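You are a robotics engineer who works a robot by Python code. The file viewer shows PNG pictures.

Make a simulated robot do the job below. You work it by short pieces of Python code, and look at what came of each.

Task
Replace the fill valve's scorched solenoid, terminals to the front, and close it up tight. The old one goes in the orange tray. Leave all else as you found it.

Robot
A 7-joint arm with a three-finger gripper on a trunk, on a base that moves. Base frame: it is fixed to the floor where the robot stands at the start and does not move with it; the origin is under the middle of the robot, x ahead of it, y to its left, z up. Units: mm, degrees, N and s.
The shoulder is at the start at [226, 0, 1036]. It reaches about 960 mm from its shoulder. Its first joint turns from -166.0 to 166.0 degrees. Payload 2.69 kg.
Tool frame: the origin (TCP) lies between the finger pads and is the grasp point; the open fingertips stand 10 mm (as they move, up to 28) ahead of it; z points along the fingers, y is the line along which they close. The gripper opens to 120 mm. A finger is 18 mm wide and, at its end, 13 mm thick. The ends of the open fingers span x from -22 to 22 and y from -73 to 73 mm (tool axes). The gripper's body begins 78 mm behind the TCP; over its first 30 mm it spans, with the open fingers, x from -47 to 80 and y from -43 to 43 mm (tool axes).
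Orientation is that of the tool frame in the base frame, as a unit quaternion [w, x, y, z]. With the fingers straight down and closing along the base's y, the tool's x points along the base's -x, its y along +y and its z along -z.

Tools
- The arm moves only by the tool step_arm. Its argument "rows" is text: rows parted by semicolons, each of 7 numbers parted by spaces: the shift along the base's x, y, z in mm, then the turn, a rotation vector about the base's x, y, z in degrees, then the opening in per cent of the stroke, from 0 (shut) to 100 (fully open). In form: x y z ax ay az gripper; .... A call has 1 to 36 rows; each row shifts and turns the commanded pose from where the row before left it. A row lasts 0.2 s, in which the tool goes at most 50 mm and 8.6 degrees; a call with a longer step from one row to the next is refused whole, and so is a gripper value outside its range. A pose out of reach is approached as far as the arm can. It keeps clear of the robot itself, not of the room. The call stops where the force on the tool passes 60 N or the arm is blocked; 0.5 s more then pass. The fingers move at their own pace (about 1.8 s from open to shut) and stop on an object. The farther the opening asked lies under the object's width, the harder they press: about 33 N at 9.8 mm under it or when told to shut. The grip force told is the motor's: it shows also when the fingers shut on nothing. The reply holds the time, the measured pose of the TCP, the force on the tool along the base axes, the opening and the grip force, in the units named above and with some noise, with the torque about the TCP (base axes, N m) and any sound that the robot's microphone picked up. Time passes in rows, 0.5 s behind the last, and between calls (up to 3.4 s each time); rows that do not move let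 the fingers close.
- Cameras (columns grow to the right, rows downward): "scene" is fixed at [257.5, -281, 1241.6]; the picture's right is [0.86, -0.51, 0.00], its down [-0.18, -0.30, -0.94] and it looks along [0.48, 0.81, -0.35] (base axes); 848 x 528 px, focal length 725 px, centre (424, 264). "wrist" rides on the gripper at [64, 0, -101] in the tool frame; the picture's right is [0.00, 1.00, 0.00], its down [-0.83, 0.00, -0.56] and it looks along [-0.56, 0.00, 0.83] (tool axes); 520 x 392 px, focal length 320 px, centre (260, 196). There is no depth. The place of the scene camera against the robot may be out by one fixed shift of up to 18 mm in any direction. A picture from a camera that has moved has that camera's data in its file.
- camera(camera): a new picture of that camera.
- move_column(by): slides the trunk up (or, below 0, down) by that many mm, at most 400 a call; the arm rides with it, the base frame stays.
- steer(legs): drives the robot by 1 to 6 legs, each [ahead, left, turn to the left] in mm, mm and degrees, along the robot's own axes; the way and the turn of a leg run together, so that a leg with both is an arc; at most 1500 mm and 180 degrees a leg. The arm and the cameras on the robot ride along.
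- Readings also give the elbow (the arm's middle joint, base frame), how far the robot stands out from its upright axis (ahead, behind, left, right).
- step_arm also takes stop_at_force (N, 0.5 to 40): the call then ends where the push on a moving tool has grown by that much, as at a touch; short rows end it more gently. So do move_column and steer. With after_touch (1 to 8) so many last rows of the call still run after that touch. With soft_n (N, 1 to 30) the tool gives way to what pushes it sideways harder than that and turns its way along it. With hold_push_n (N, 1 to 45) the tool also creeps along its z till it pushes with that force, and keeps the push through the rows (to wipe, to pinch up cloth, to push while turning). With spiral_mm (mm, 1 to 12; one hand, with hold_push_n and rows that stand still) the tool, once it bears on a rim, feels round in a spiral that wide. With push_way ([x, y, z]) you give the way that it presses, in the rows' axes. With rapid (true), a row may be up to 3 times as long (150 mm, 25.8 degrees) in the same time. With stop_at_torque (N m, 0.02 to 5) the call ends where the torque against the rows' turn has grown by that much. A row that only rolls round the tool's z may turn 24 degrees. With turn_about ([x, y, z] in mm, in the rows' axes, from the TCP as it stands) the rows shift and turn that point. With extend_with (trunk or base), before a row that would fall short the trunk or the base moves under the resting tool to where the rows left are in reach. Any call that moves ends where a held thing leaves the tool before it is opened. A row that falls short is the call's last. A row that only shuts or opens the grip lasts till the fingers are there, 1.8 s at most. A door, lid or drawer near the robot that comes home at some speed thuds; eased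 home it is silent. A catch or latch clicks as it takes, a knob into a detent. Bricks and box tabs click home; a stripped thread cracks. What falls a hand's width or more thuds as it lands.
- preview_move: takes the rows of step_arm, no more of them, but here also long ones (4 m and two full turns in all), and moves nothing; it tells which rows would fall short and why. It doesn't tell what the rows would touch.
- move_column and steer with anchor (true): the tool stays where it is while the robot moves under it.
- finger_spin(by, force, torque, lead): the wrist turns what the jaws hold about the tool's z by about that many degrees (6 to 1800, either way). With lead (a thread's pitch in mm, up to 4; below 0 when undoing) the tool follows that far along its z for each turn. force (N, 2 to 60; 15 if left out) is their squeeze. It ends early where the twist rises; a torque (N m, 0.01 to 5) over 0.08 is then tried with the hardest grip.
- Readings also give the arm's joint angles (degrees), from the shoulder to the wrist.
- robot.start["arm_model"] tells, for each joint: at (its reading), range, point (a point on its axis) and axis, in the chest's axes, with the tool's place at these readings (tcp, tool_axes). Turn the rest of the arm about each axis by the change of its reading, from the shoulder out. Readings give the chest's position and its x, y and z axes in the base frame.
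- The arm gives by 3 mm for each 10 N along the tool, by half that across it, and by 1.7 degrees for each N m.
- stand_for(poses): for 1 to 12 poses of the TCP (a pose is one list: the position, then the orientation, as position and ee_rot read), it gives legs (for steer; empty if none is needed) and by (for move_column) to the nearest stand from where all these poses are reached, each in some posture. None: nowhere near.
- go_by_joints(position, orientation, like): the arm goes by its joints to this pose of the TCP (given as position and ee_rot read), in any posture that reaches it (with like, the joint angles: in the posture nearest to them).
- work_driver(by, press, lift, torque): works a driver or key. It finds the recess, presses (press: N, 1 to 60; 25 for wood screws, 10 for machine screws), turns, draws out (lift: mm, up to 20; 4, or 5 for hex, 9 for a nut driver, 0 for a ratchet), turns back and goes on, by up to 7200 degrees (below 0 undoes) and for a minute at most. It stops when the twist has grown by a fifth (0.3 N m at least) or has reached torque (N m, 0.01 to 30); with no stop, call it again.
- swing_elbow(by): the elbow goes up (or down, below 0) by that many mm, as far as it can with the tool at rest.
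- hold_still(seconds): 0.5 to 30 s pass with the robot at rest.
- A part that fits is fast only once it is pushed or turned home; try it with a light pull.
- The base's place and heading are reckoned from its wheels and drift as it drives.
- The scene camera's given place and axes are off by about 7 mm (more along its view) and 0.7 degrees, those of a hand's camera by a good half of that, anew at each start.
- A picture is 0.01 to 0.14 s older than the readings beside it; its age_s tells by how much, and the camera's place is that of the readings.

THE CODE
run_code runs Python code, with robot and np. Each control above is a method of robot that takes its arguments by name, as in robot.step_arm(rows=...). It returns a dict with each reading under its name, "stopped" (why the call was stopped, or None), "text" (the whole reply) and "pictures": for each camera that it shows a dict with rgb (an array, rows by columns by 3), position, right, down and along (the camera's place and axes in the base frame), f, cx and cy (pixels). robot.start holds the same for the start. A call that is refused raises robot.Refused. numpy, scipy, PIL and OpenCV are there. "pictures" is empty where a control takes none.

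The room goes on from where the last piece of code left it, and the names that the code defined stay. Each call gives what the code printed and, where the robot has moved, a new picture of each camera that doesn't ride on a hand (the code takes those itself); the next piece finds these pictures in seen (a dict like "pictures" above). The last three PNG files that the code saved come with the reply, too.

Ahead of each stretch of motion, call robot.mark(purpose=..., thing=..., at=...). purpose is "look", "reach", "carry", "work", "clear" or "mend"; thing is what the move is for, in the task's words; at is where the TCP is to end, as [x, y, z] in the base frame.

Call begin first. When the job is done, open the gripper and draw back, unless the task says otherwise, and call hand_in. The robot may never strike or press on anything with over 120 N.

Request:
begin()

```text
The code runs in /workdir/runs/start0.
time_s: 0.0
position: [406.5, 391.2, 1092.4]
ee_rot: [0.0, 0.001, 1.0, 0.0]
wrist_force: [0.1, 0.0, -0.6]
ft_torque: [0.03, 0.03, 0.01]
width: 120.1
grasp_force: 0.1
joint angles: [-12.5, 107.7, -59.9, 99.2, 114.6, -115.0, 122.1]
elbow: [549.5, 100.6, 1165.5]
trunk travel left (down, up): [-613.0, 0.0]
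robot x, y, heading: [0.6, -1.1, -0.1]
stands out: [619.0, 306.0, 473.0, 306.0]
chest position: [127.3, 0.3, 1036.1]
chest axes: [[1.0, 0.0, 0.0], [0.0, 1.0, 0.0], [0.0, 0.0, 1.0]]
at 0 s; pictures: scene
```

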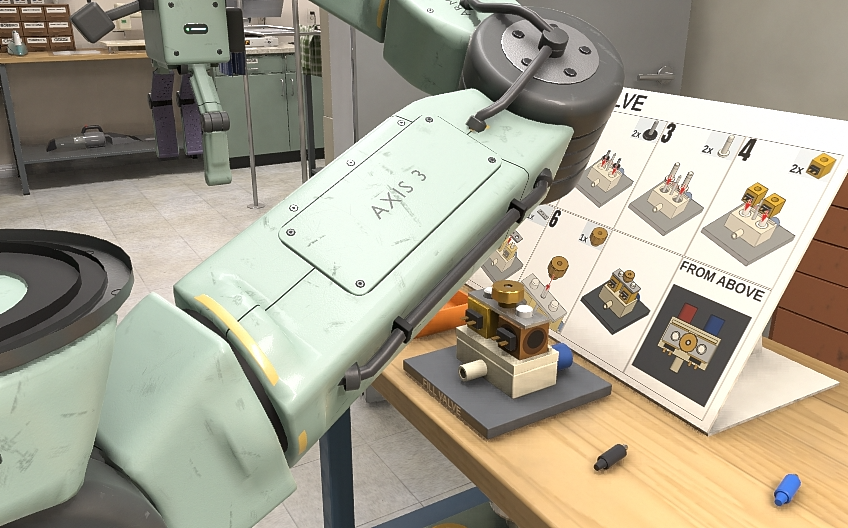

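```python
from PIL import Image
print(robot.start.keys())
print(robot.start['arm_model'])
def save(p,name,scale=1,box=None):
    im=Image.fromarray(p['rgb'])
    if box: im=im.crop(box)
    if scale!=1: im=im.resize((int(im.width*scale),int(im.height*scale)),Image.LANCZOS)
    im.save(name)
s=robot.camera(camera='scene')['pictures']['scene']
w=robot.camera(camera='wrist')['pictures']['wrist']
for p in (s,w): print({k:v for k,v in p.items() if k!='rgb'})
save(s,'a.png',4,(390,240,630,450)); save(s,'b.png',3,(470,80,848,440)); save(w,'c.png',2)
s0=s
```

```text
dict_keys(['stopped', 'text', 'time_s', 'position', 'ee_rot', 'wrist_force', 'ft_torque', 'width', 'grasp_force', 'joint angles', 'elbow', 'trunk travel left (down, up)', 'robot x, y, heading', 'stands out', 'chest position', 'chest axes', 'pictures', 'arm_model'])
{'at': [-12.54, 107.72, -59.87, 99.2, 114.58, -115.04, 122.09], 'range': [[-164.0, 164.0], [-66.0, 124.0], [-147.0, 147.0], [2.0, 147.0], [-164.0, 164.0], [-115.0, 115.0], [-172.0, 172.0]], 'point': [[100.0, 0.0, 100.0], [100.0, 0.0, 0.0], [200.4, 22.3, 32.9], [422.8, 103.1, 126.5], [397.9, 203.3, 188.5], [280.1, 391.2, 292.2], [280.1, 391.2, 222.2]], 'axis': [[0.0, 0.0, -1.0], [0.2172, -0.9761, 0.0], [0.9298, 0.2069, 0.3044], [-0.148, -0.5472, 0.8238], [-0.4812, 0.7676, 0.4234], [0.8472, 0.5312, 0.0], [-0.0001, 0.0001, -1.0]], 'slides': [False, False, False, False, False, False, False], 'tcp': [280.1, 391.2, 56.8], 'tool_axes': [[-1.0, 0.0, 0.0001], [0.0, 1.0, 0.0001], [-0.0001, 0.0001, -1.0]]}
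{'position': array([ 257.5, -281. , 1241.6]), 'right': array([ 0.8614, -0.5079,  0.    ]), 'down': array([-0.179 , -0.3037, -0.9358]), 'along': array([ 0.4753,  0.8061, -0.3525]), 'f': 725.3, 'cx': 424.0, 'cy': 264.0, 'age_s': 0.118}
{'position': array([ 340.1,  390.1, 1194.6]), 'right': array([-5.6e-03,  1.0e+00, -3.0e-04]), 'down': array([0.831 , 0.0048, 0.5563]), 'along': array([ 0.5563,  0.0028, -0.831 ]), 'f': 320.4, 'cx': 260.0, 'cy': 196.0, 'age_s': 0.04}
at 0 s; pictures: a.png, b.png, c.png
```

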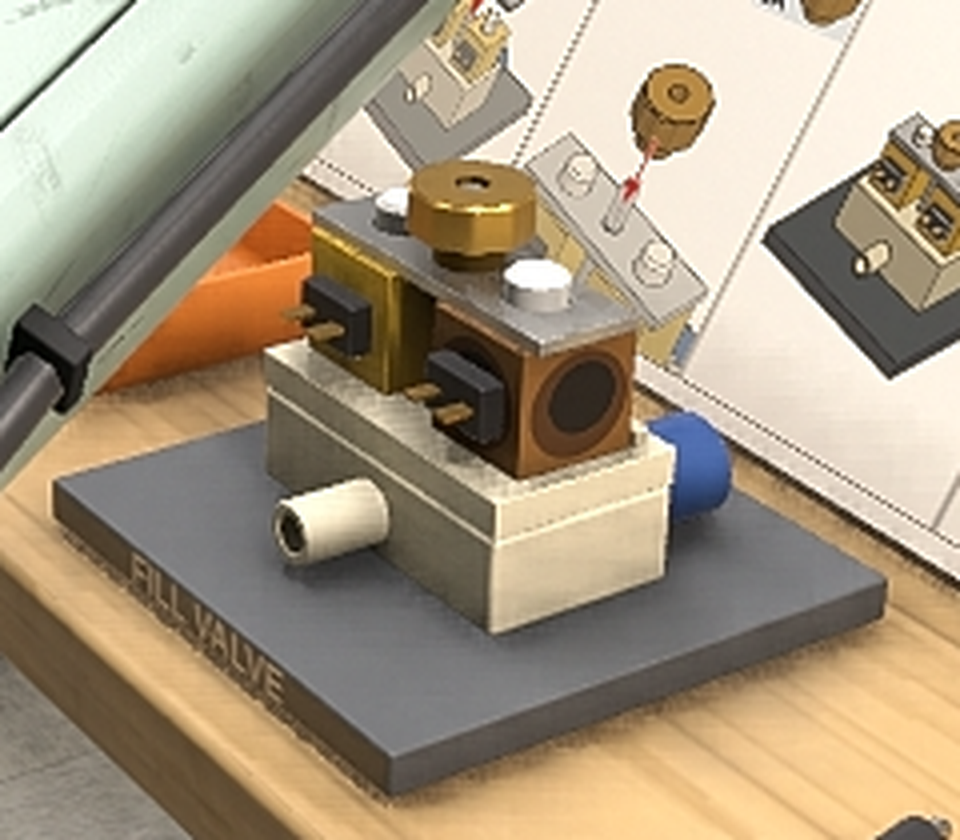

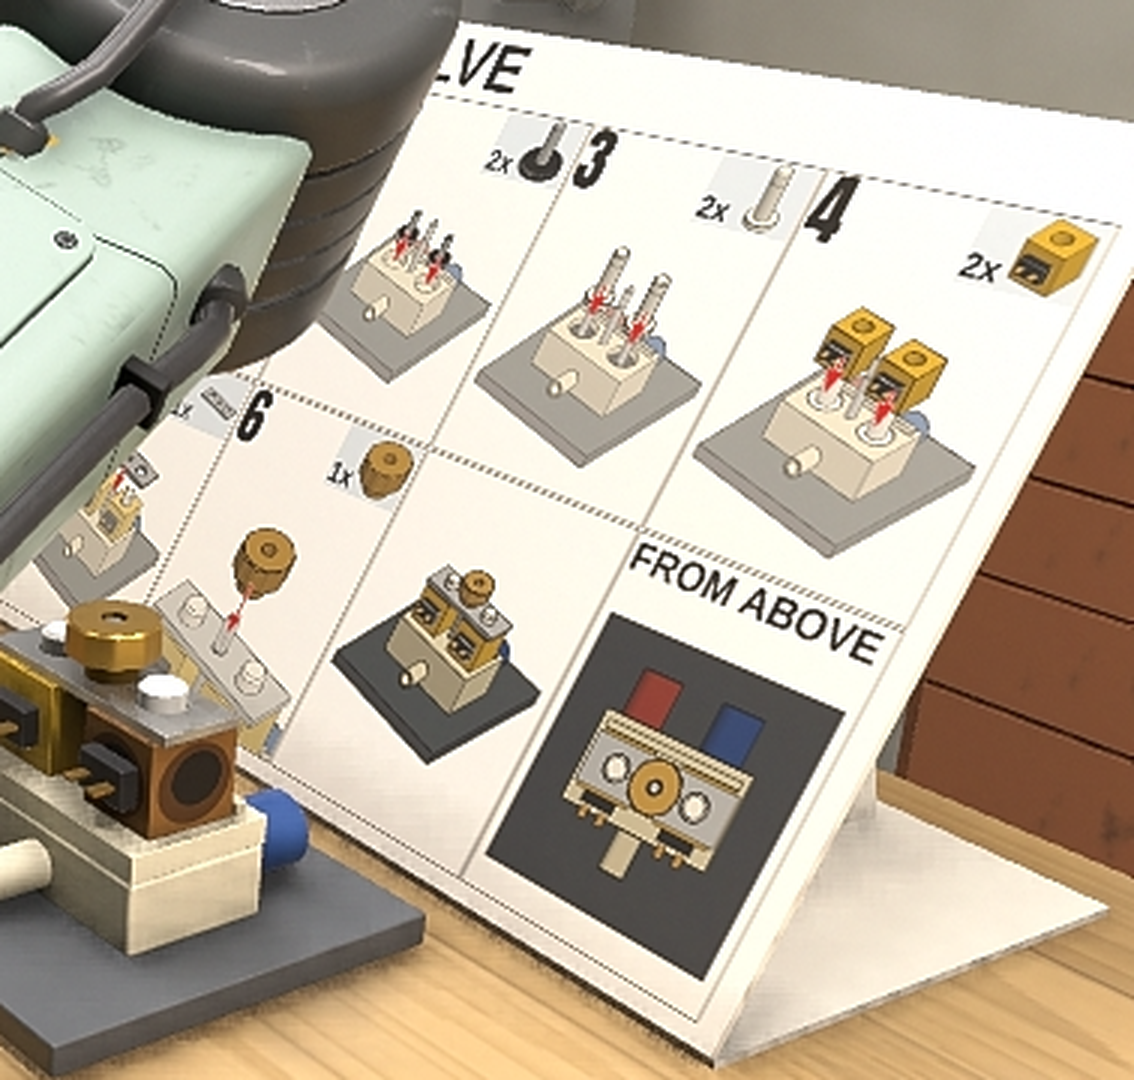

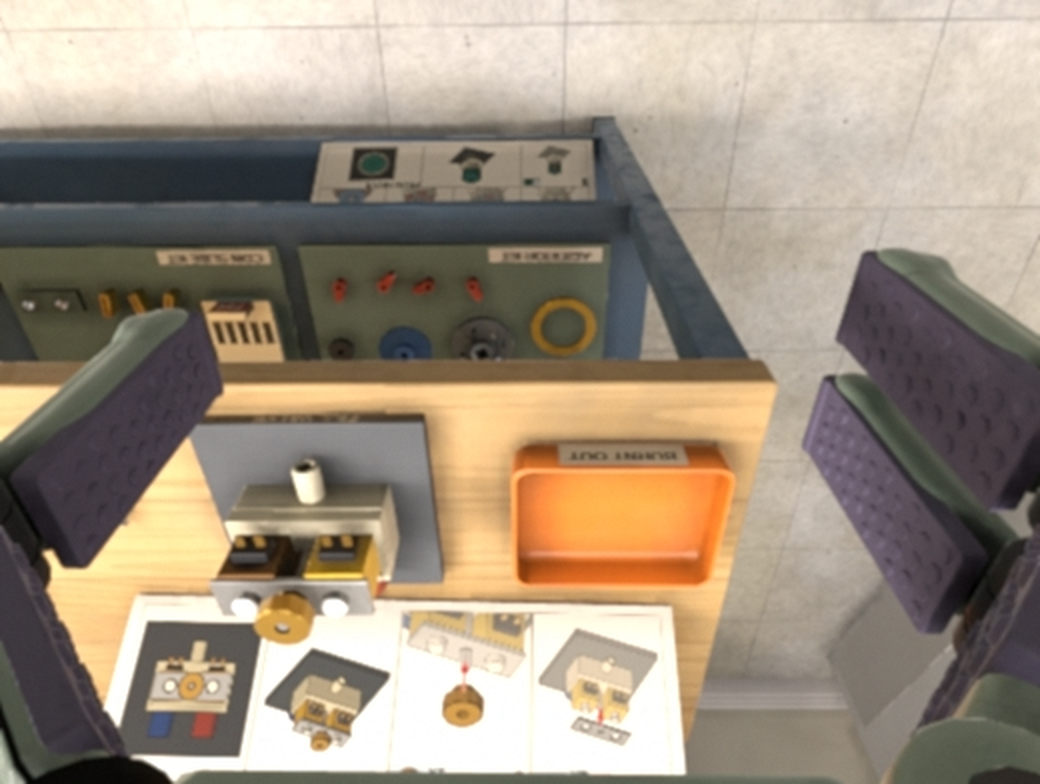

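```python
from scipy.spatial.transform import Rotation as R
np.set_printoptions(precision=2,suppress=True)
w0=w
def ray(p,u,v):
    d=np.array(p['along'])+np.array(p['right'])*(u-p['cx'])/p['f']+np.array(p['down'])*(v-p['cy'])/p['f']
    return np.array(p['position'],float),d/np.linalg.norm(d)
def tri(*obs):
    A=np.zeros((3,3));b=np.zeros(3);rs=[ray(*o) for o in obs]
    for o,d in rs:
        M=np.eye(3)-np.outer(d,d);A+=M;b+=M@o
    x=np.linalg.solve(A,b)
    return x,[round(float(np.linalg.norm(np.cross(x-o,d))),2) for o,d in rs]
def onz(p,u,v,z):
    o,d=ray(p,u,v);return o+d*(z-o[2])/d[2]
def proj(p,x):
    d=np.array(x,float)-p['position'];zz=d@p['along']
    return np.array([p['cx']+p['f']*(d@p['right'])/zz,p['cy']+p['f']*(d@p['down'])/zz])
print('nut',tri((s,508.25,285.75),(w,141.5,313.5)))
print('tubeR',tri((s,390+537/4,240+272/4),(w,122.5,303.5)))
print('outlet',tri((s,390+291/4,240+535/4),(w,152.5,233)))
print('base FL top',tri((s,390+53/4,240+482/4),(w,212.5,211)))
print('plate FR top',tri((s,390+541/4,240+346/4),(w,106.5,291)))
save(w,'c.png',5,(70,190,240,340))
save(s,'b.png',2)
```

```text
nut (array([667.01, 252.73, 962.75]), [4.52, 4.52])
tubeR (array([666.74, 225.68, 949.04]), [4.52, 4.52])
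outlet (array([613.98, 252.29, 879.66]), [3.94, 3.94])
base FL top (array([588.5 , 330.08, 865.79]), [3.96, 3.96])
plate FR top (array([653.73, 206.56, 940.63]), [4.12, 4.12])
at 0 s; pictures: c.png, b.png
```

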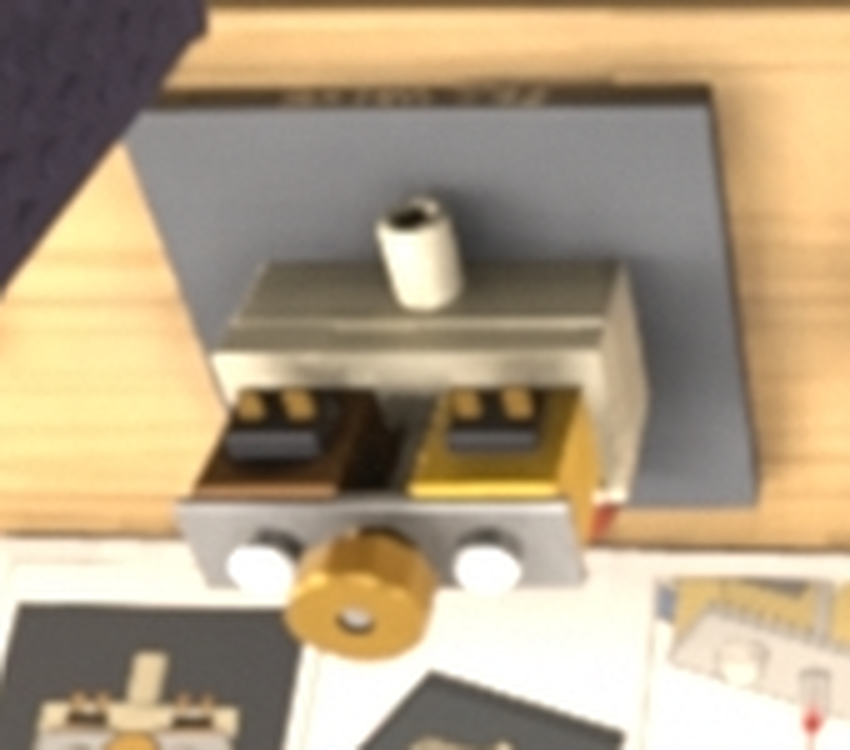

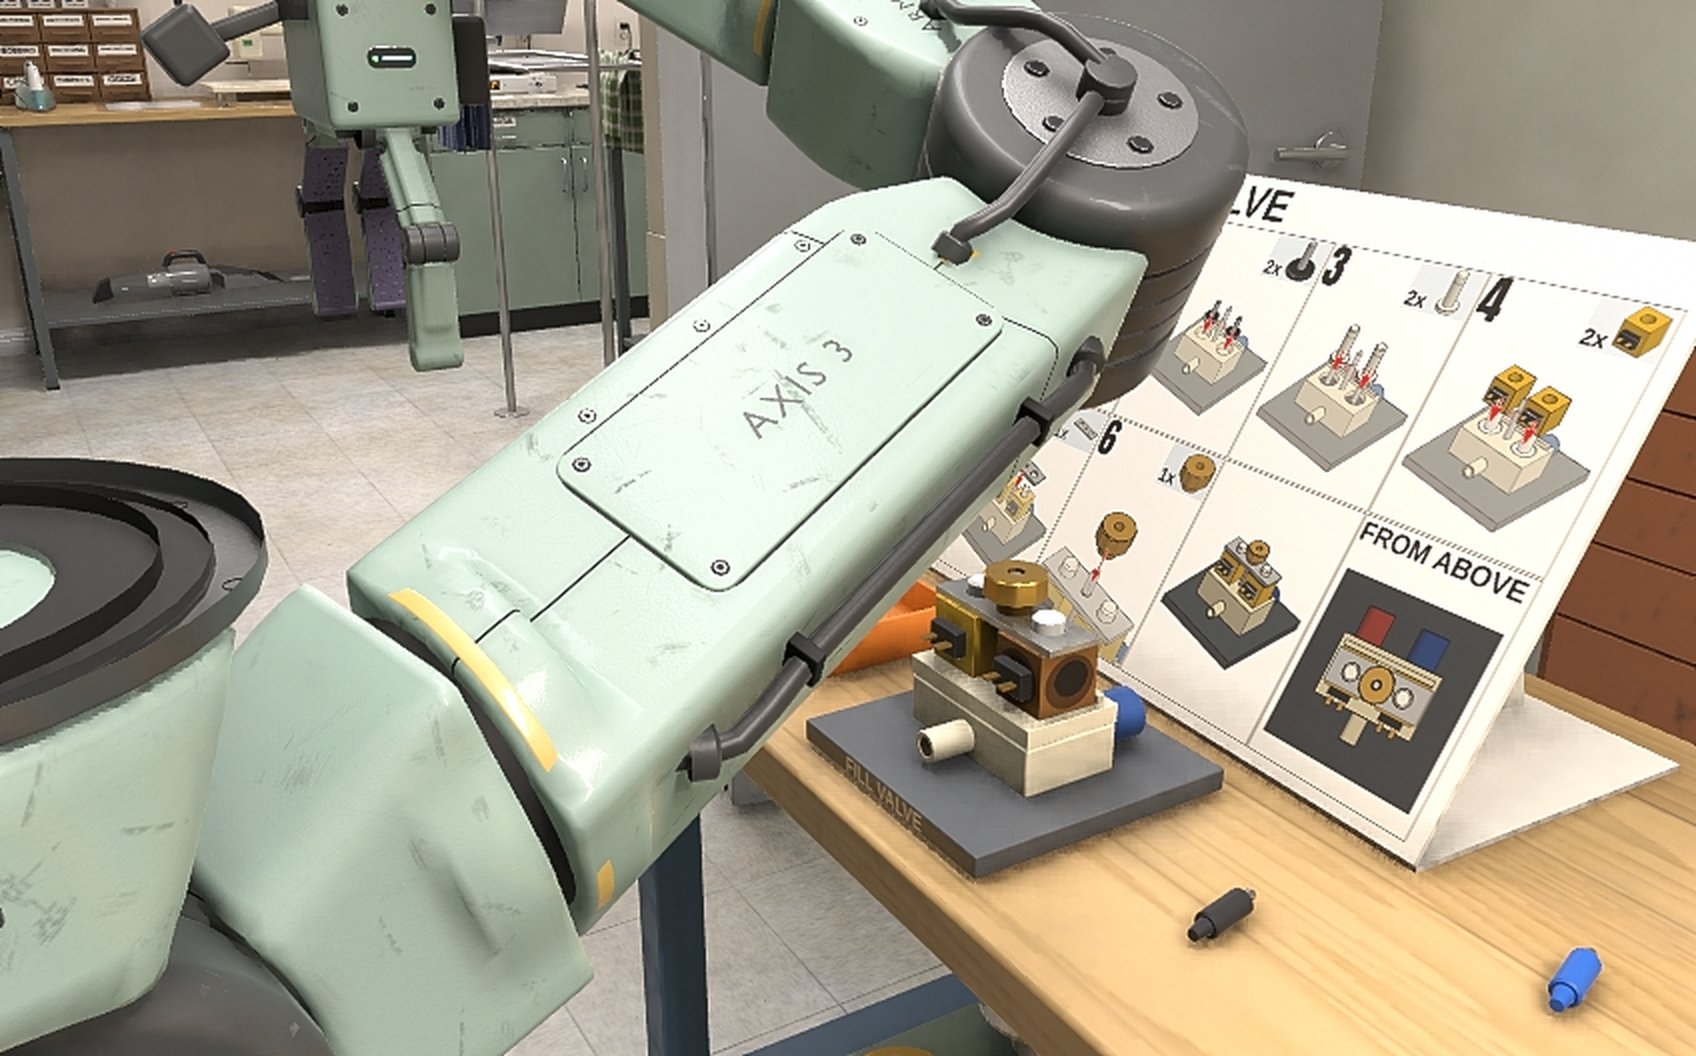

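```python
for n,uv in dict(black=(610,457),blue=(787,488),boardBR=(709,434),boardfoot=(839,383),edge1=(375,385),edge2=(515,527),corner=(847,527)).items(): print(n,onz(s,*uv,855))
for n,uv in dict(benchcorner=(387,191),boardL=(337,303),boardR=(69,297),trayFL=(364,224),trayFR=(259,224)).items(): print(n,onz(w,*uv,855))
for n,uv in dict(rimFL=(367,238),rimFR=(256,238),rimBL=(355,292),rimBR=(259,292)).items(): print(n,onz(w,*uv,880))
print(robot.preview_move(rows="200 -140 0 0 0 0 50; 60 0 -60 0 0 0 50; 0 0 -60 0 0 0 50; 0 0 0 0 0 90 50; 0 0 0 0 0 -180 50")['text'])
print(robot.preview_move(rows="200 -140 0 0 0 0 50; 0 -150 -200 0 0 0 50; 0 -400 0 0 0 0 50")['text'])
print(robot.stand_for(poses=[[667,253,960,0,0,1,0],[667,253,1060,0,0,1,0],[650,440,900,0,0,1,0],[620,100,870,0,0,1,0]]))
```

```text
black [674.34 101.44 855.  ]
blue [770.43  -4.92 855.  ]
boardBR [779.3   80.93 855.  ]
boardfoot [974.72  74.76 855.  ]
edge1 [551.84 319.29 855.  ]
edge2 [547.22  72.31 855.  ]
corner [767.56 -57.61 855.  ]
benchcorner [558.92 551.49 855.  ]
boardL [778.21 518.89 855.  ]
boardR [765.78  83.47 855.  ]
trayFL [612.27 532.37 855.  ]
trayFR [613.1  390.14 855.  ]
rimFL [615.36 530.1  880.  ]
rimFR [616.2  386.34 880.  ]
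rimBL [720.62 532.5  880.  ]
rimBR [721.47 390.63 880.  ]
every row is in reach
every row is in reach
{'stopped': None, 'text': 'legs: [[0.0, 75.0, 0.0]]\nby: 0.0', 'legs': [[0.0, 75.0, 0.0]], 'by': 0.0, 'pictures': {}}
at 0 s; pictures: scene
```

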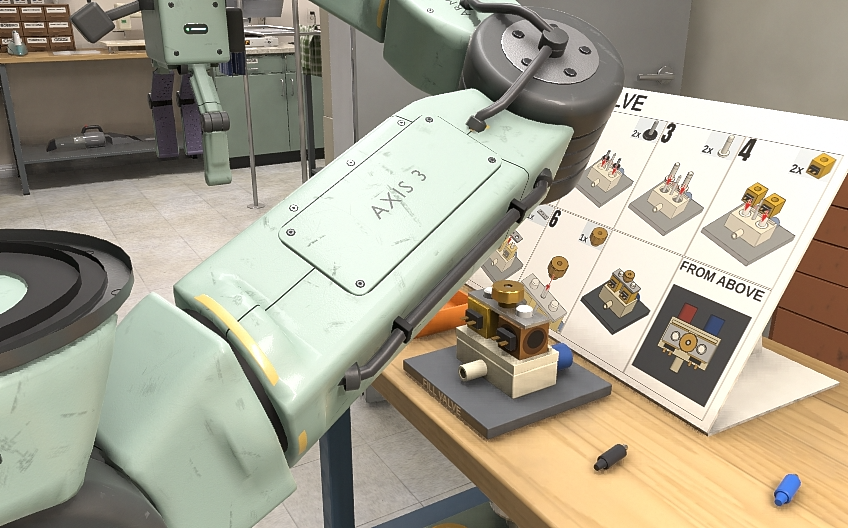

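```python
def Rq(q): return R.from_quat([q[1],q[2],q[3],q[0]])
R0=Rq([0,0,1,0])
def Rz(a): return R.from_euler('z',a,degrees=True)
st=robot.start
def pv(*ps):
    p=np.array(st['position']);r=Rq(st['ee_rot']);rows=[]
    for P,Q in ps:
        rows.append(' '.join('%.2f'%x for x in [*(np.array(P)-p),*(Q*r.inv()).as_rotvec(degrees=True),50]));p=np.array(P);r=Q
    print(robot.preview_move(rows=';'.join(rows))['text'])
pv(([667,253,1000],R0),([667,226,1030],R0),([660,440,1000],R0),([660,440,890],R0))
pv(([600,200,1060],R0),([667,253,1060],R0),([667,253,970],R0),([610,120,880],R0))
for P in ([667,253,960],[667,253,1060],[650,440,900],[620,100,870]): print(P,robot.stand_for(poses=[P+[0,0,1,0]])['text'])
print(robot.camera(camera='wrist').keys())
```

```text
every row is in reach
every row is in reach
[667, 253, 960] legs: []
by: 0.0
[667, 253, 1060] legs: []
by: 0.0
[650, 440, 900] legs: [[0.0, 75.0, 0.0]]
by: 0.0
[620, 100, 870] legs: []
by: 0.0
dict_keys(['stopped', 'text', 'taken', 'pictures'])
at 0 s; pictures: scene
```

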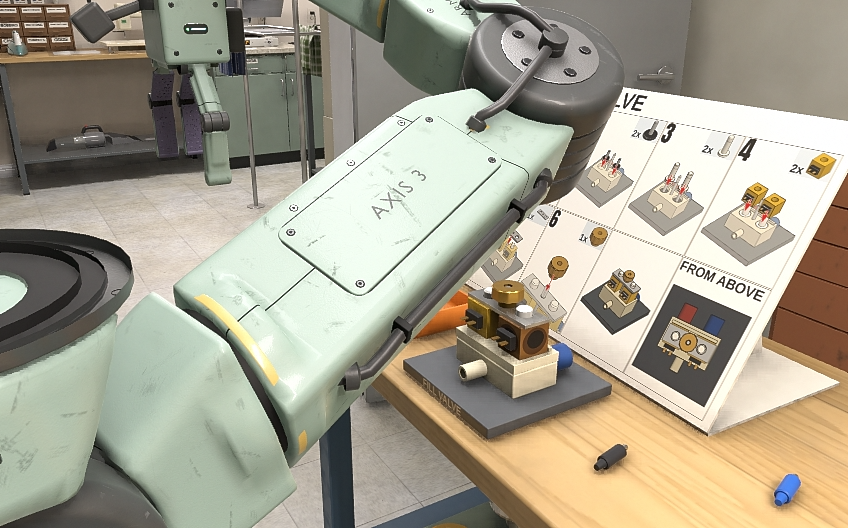

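```python
RW=Rz(-90)*R0
pv(([620,285,1085],RW),([667,253,1030],RW),([667,253,970],RW),([667,253,1030],RW),([620,120,1000],RW),([620,120,880],RW),([667,226,1030],RW),([660,450,1000],RW),([660,450,900],RW))
cmd={'p':np.array(st['position'],float),'r':R0,'g':100.0}
log=[]
def show(r):
    global st
    st=r
    e=(Rq(r['ee_rot'])*R0.inv()).as_euler('xyz',degrees=True)
    print('t',r['time_s'],'pos',r['position'],'eul',e,'F',r['wrist_force'],'T',r['ft_torque'],'w',r['width'],'gf',r['grasp_force'],'stop',r['stopped'])
    print('  J',r['joint angles'],'elbow',r['elbow'], 'trunk',r['trunk travel left (down, up)'])
    known=('time_s','position','ee_rot','wrist_force','ft_torque','width','grasp_force','joint angles','elbow','trunk','robot x','stands out','chest')
    for l in r['text'].splitlines():
        if not l.startswith(known): print('  >',l)
def path_rows(pts,rot=None,g=None,step=40,astep=8,gspan=(0,1),rspan=(0,1),round_=0,ease=True):
    P=[cmd['p']]+[np.array(p,float) for p in pts]
    if round_ and len(P)>2:
        Q=[P[0]]
        for a,b,c in zip(P,P[1:],P[2:]):
            r1=min(round_,np.linalg.norm(a-b)/2);r2=min(round_,np.linalg.norm(c-b)/2)
            p1=b+(a-b)/np.linalg.norm(a-b)*r1;p2=b+(c-b)/np.linalg.norm(c-b)*r2
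            for t in np.linspace(0,1,9): Q.append((1-t)**2*p1+2*t*(1-t)*b+t*t*p2)
        Q.append(P[-1]);P=Q
    P=np.array(P);L=np.r_[0,np.cumsum(np.linalg.norm(np.diff(P,axis=0),axis=1)+1e-9)]
    rot=cmd['r'] if rot is None else rot; g=cmd['g'] if g is None else g
    rv=(rot*cmd['r'].inv()).as_rotvec(degrees=True)
    n=1
    while True:
        t=np.linspace(0,1,n+1); u=(0.5*t+0.5*(3*t*t-2*t**3)) if ease else t
        X=np.stack([np.interp(u*L[-1],L,P[:,i]) for i in range(3)],1)
        ur=np.clip((u-rspan[0])/(rspan[1]-rspan[0]),0,1)
        if np.max(np.diff(u))*L[-1]<=step and np.max(np.diff(ur))*np.linalg.norm(rv)<=astep: break
        n+=1
    rows=[[*(X[i+1]-X[i]),*(rv*(ur[i+1]-ur[i])),(g if u[i+1]>gspan[0] else cmd['g'])] for i in range(n)]
    return rows,P[-1],rot,g
def fmt(rows): return ';'.join(' '.join('%.3f'%x for x in r) for r in rows)
def go(pts,rot=None,g=None,step=40,astep=8,gspan=(0,1),rspan=(0,1),round_=0,ease=True,still=0,**kw):
    rows,p,rot,g=path_rows(pts,rot,g,step,astep,gspan,rspan,round_,ease)
    rows+=[[0]*6+[g]]*still
    r=robot.step_arm(rows=fmt(rows),**kw)
    cmd.update(p=p,r=rot,g=g)
    if r['stopped']: cmd['p']=np.array(r['position'],float)
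    show(r);print('  cmd',cmd['p']);return r
pics={}
def snap(name):
    p=robot.camera(camera='wrist')['pictures']['wrist'];p['tcp']=np.array(st['position']);p['q']=st['ee_rot'];p['width']=st['width'];pics[name]=p;return p
w0['tcp']=np.array(st['position']);w0['q']=st['ee_rot'];pics['w0']=w0
robot.mark(purpose='reach',thing="fill valve's nut",at=[620,285,1085])
r=go([[620,285,1085]],RW)
w=snap('w1');save(w,'c.png',2)
```

```text
every row is in reach
t 3.6 pos [619.3, 285.7, 1086.7] eul [  0.08   0.24 -89.92] F [-0.6, -0.2, -0.2] T [-0.01, 0.01, 0.05] w 120.1 gf 0.1 stop None
  J [14.6, 115.5, -71.7, 88.9, 116.4, -106.7, 172.4] elbow [542.6, -47.2, 1201.3] trunk [-613.0, 0.0]
  > joints allow a turn about the tool's z of: [0.0, -340.0]
  cmd [ 620.  285. 1085.]
at 4 s; pictures: scene, c.png
```

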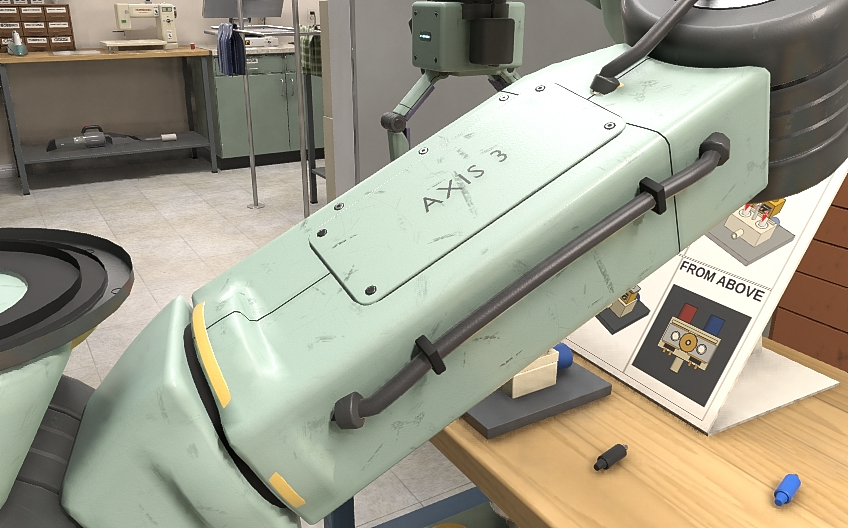

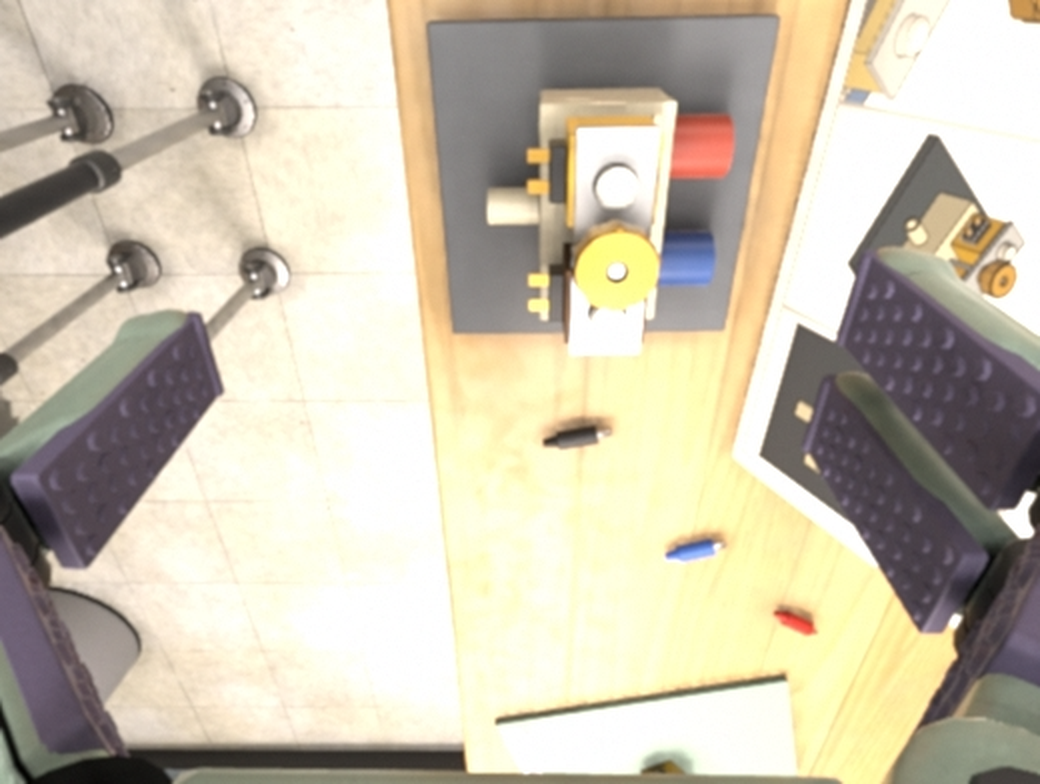

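```python
w1=pics['w1']
print('nut',tri((w1,308.7,135.2),(w0,141.5,313.5)))
print('tubeL',tri((w1,308,94),(w0,70+487/5,190+568/5)))
print('base FL',tri((w1,214.5,11),(w0,212.3,211.5)))
print('plate FR',tri((w1,284.5,177),(w0,70+178/5,190+502/5)))
print('spare',onz(w1,332,384,865),'mat',onz(w1,249,361,858),onz(w1,392,340,858))
save(w1,'c.png',7,(235,35,375,190))
for k in ('w0','w1'):
    p=pics[k];Rm=Rq(p['q']).inv();print(Rm.apply(p['position']-p['tcp']),Rm.apply(p['right']),Rm.apply(p['down']),Rm.apply(p['along']))
```

```text
nut (array([654.21, 256.56, 966.64]), [0.62, 0.62])
tubeL (array([652.94, 283.05, 953.96]), [0.67, 0.67])
base FL (array([579.03, 330.45, 872.85]), [1.29, 1.29])
plate FR (array([639.93, 210.43, 946.48]), [1.61, 1.61])
spare [ 763.4  -309.82  865.  ] mat [ 600.12 -241.07  858.  ] [ 852.29 -171.77  858.  ]
[  66.4    -1.23 -102.2 ] [0.01 1.   0.  ] [-0.83  0.01 -0.56] [-0.56  0.    0.83]
[  63.33   -0.87 -101.33] [0. 1. 0.] [-0.83  0.01 -0.56] [-0.56 -0.    0.83]
at 4 s; pictures: c.png
```

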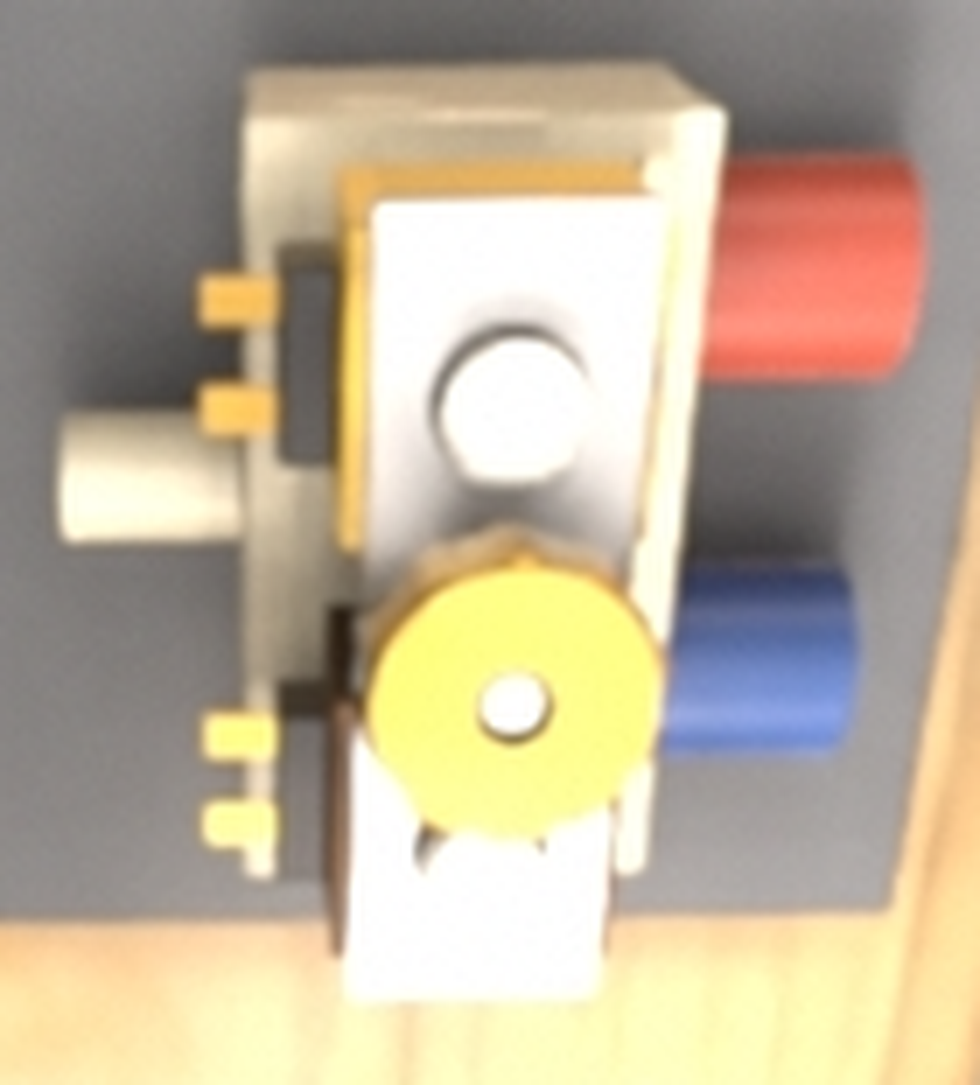

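```python
for i in range(6):
    p=robot.camera(camera='wrist')['pictures']['wrist'];print(p['position'],np.round(p['along'],4).tolist(),np.round(p['right'],4).tolist(),p['age_s'])
print(st['text'])
am=robot.start['arm_model']
def fk(J,chest=np.array([126.4,0,1036])):
    p=np.array(am['tcp'],float);Rm=R.from_matrix(np.array(am['tool_axes']).T)
    for i in range(6,-1,-1):
        ax=np.array(am['axis'][i]);Q=R.from_rotvec(ax/np.linalg.norm(ax)*(J[i]-am['at'][i]),degrees=True);c=np.array(am['point'][i])
        p=Q.apply(p-c)+c;Rm=Q*Rm
    return p+chest,Rm
p,Rm=fk(st['joint angles']);print(p,(Rm*R0.inv()).as_euler('xyz',degrees=True))
```

```text
[ 618.2  348.6 1188.3] [0.0014, -0.5518, -0.834] [1.0, 0.0053, -0.0019] 0.045
[ 618.2  348.6 1188.3] [0.0014, -0.5518, -0.834] [1.0, 0.0053, -0.0019] 0.045
[ 618.2  348.6 1188.3] [0.0014, -0.5518, -0.834] [1.0, 0.0053, -0.0019] 0.045
[ 618.2  348.6 1188.3] [0.0014, -0.5518, -0.834] [1.0, 0.0053, -0.0019] 0.045
[ 618.2  348.6 1188.3] [0.0014, -0.5518, -0.834] [1.0, 0.0053, -0.0019] 0.045
[ 618.2  348.6 1188.3] [0.0014, -0.5518, -0.834] [1.0, 0.0053, -0.0019] 0.045
time_s: 3.6
position: [619.3, 285.7, 1086.7]
ee_rot: [-0.001, 0.707, 0.708, 0.002]
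wrist_force: [-0.6, -0.2, -0.2]
ft_torque: [-0.01, 0.01, 0.05]
width: 120.1
grasp_force: 0.1
joint angles: [14.6, 115.5, -71.7, 88.9, 116.4, -106.7, 172.4]
elbow: [542.6, -47.2, 1201.3]
joints allow a turn about the tool's z of: [0.0, -340.0]
trunk travel left (down, up): [-613.0, 0.0]
robot x, y, heading: [0.6, -1.1, -0.1]
stands out: [702.0, 306.0, 372.0, 306.0]
chest position: [127.2, 0.3, 1036.5]
chest axes: [[1.0, 0.0, 0.0001], [0.0, 1.0, 0.0], [-0.0001, 0.0, 1.0]]
[ 620.53  285.47 1085.62] [  0.01   0.26 -89.91]
at 4 s; pictures: none, as the robot has not moved
```

```python
pics['w1']['J']=st['joint angles'];pics['w0']['J']=robot.start['joint angles']
def snap(name):
    p=robot.camera(camera='wrist')['pictures']['wrist'];p['tcp']=np.array(st['position']);p['q']=st['ee_rot'];p['width']=st['width'];p['J']=st['joint angles'];p['cmd']=cmd['p'].copy();p['cmdr']=cmd['r'];pics[name]=p;return p
robot.mark(purpose='reach',thing="fill valve's nut",at=[654,256,1020])
r=go([[654,256,1020]],R0,g=38)
w=snap('w2');save(w,'c.png',2);print(w['position'],w['along'],w['right'])
```

```text
t 7.0 pos [652.2, 256.7, 1019.1] eul [0.11 0.11 0.11] F [-0.7, 1.2, 0.4] T [0.01, -0.03, 0.0] w 45.3 gf 0.1 stop None
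  J [18.3, 105.6, -71.9, 93.6, 107.5, -106.4, 80.3] elbow [565.2, -76.2, 1142.9] trunk [-613.0, 0.0]
  > joints allow a turn about the tool's z of: [100.0, -250.0]
  cmd [ 654.  256. 1020.]
[ 587.3  255.1 1120.4] [ 0.55  0.   -0.83] [-0.01  1.    0.  ]
at 7 s; pictures: scene, c.png
```

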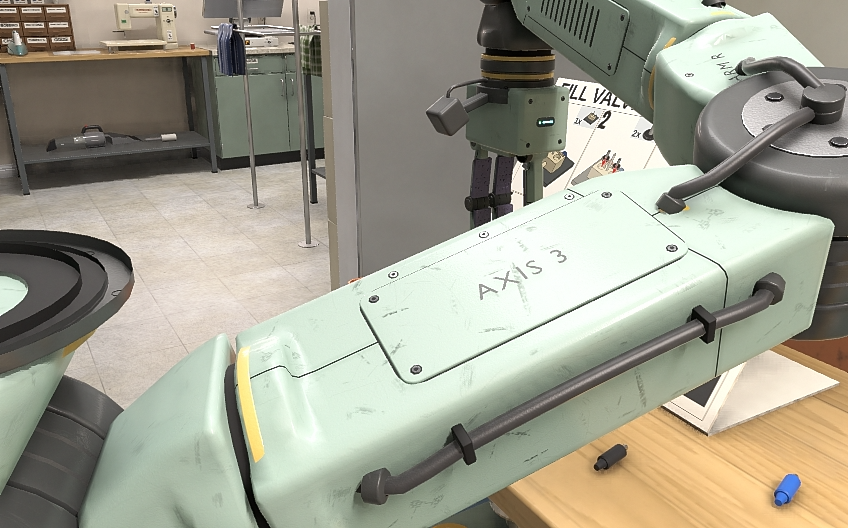

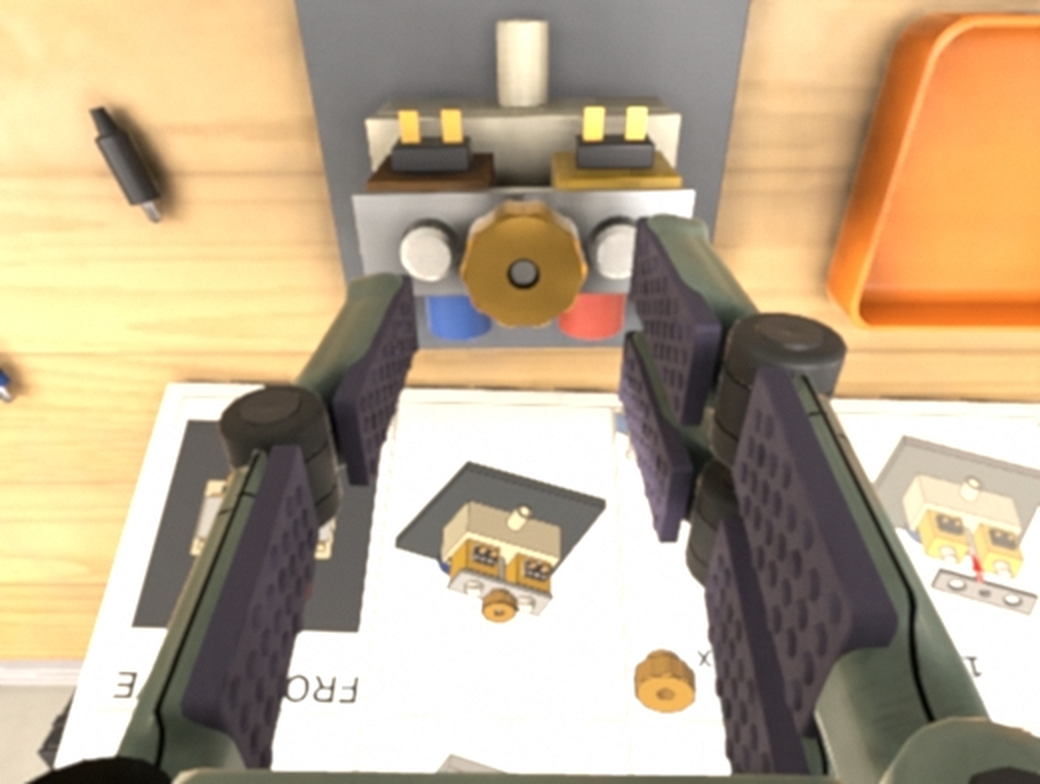

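```python
from PIL import ImageDraw
def zoom(p,name,box,k=6,marks=(),lines=(),gamma=1):
    a=p['rgb']
    if gamma!=1: a=(255*(a/255.)**gamma).astype(np.uint8)
    im=Image.fromarray(a).crop(box);im=im.resize((im.width*k,im.height*k),Image.BICUBIC);d=ImageDraw.Draw(im)
    for u in range((box[0]//10+1)*10,box[2],10):
        x=(u-box[0])*k;d.line([x,0,x,8],fill=(255,0,255));d.text((x+2,8),str(u),fill=(255,0,255))
    for v in range((box[1]//10+1)*10,box[3],10):
        y=(v-box[1])*k;d.line([0,y,8,y],fill=(255,0,255));d.text((10,y-5),str(v),fill=(255,0,255))
    for u,v in marks:
        x=(u-box[0])*k;y=(v-box[1])*k;d.line([x-4,y,x+4,y],fill=(0,255,0));d.line([x,y-4,x,y+4],fill=(0,255,0))
    for L in lines:
        d.line([((u-box[0])*k,(v-box[1])*k) for u,v in L],fill=(0,255,0))
    im.save(name)
w2=pics['w2']
zoom(w2,'a.png',(170,40,360,200),6)
zoom(w0,'b.png',(90,200,230,330),8)
zoom(w1,'c.png',(205,0,395,190),6,gamma=2)
```

```text
at 7 s; pictures: a.png, b.png, c.png
```

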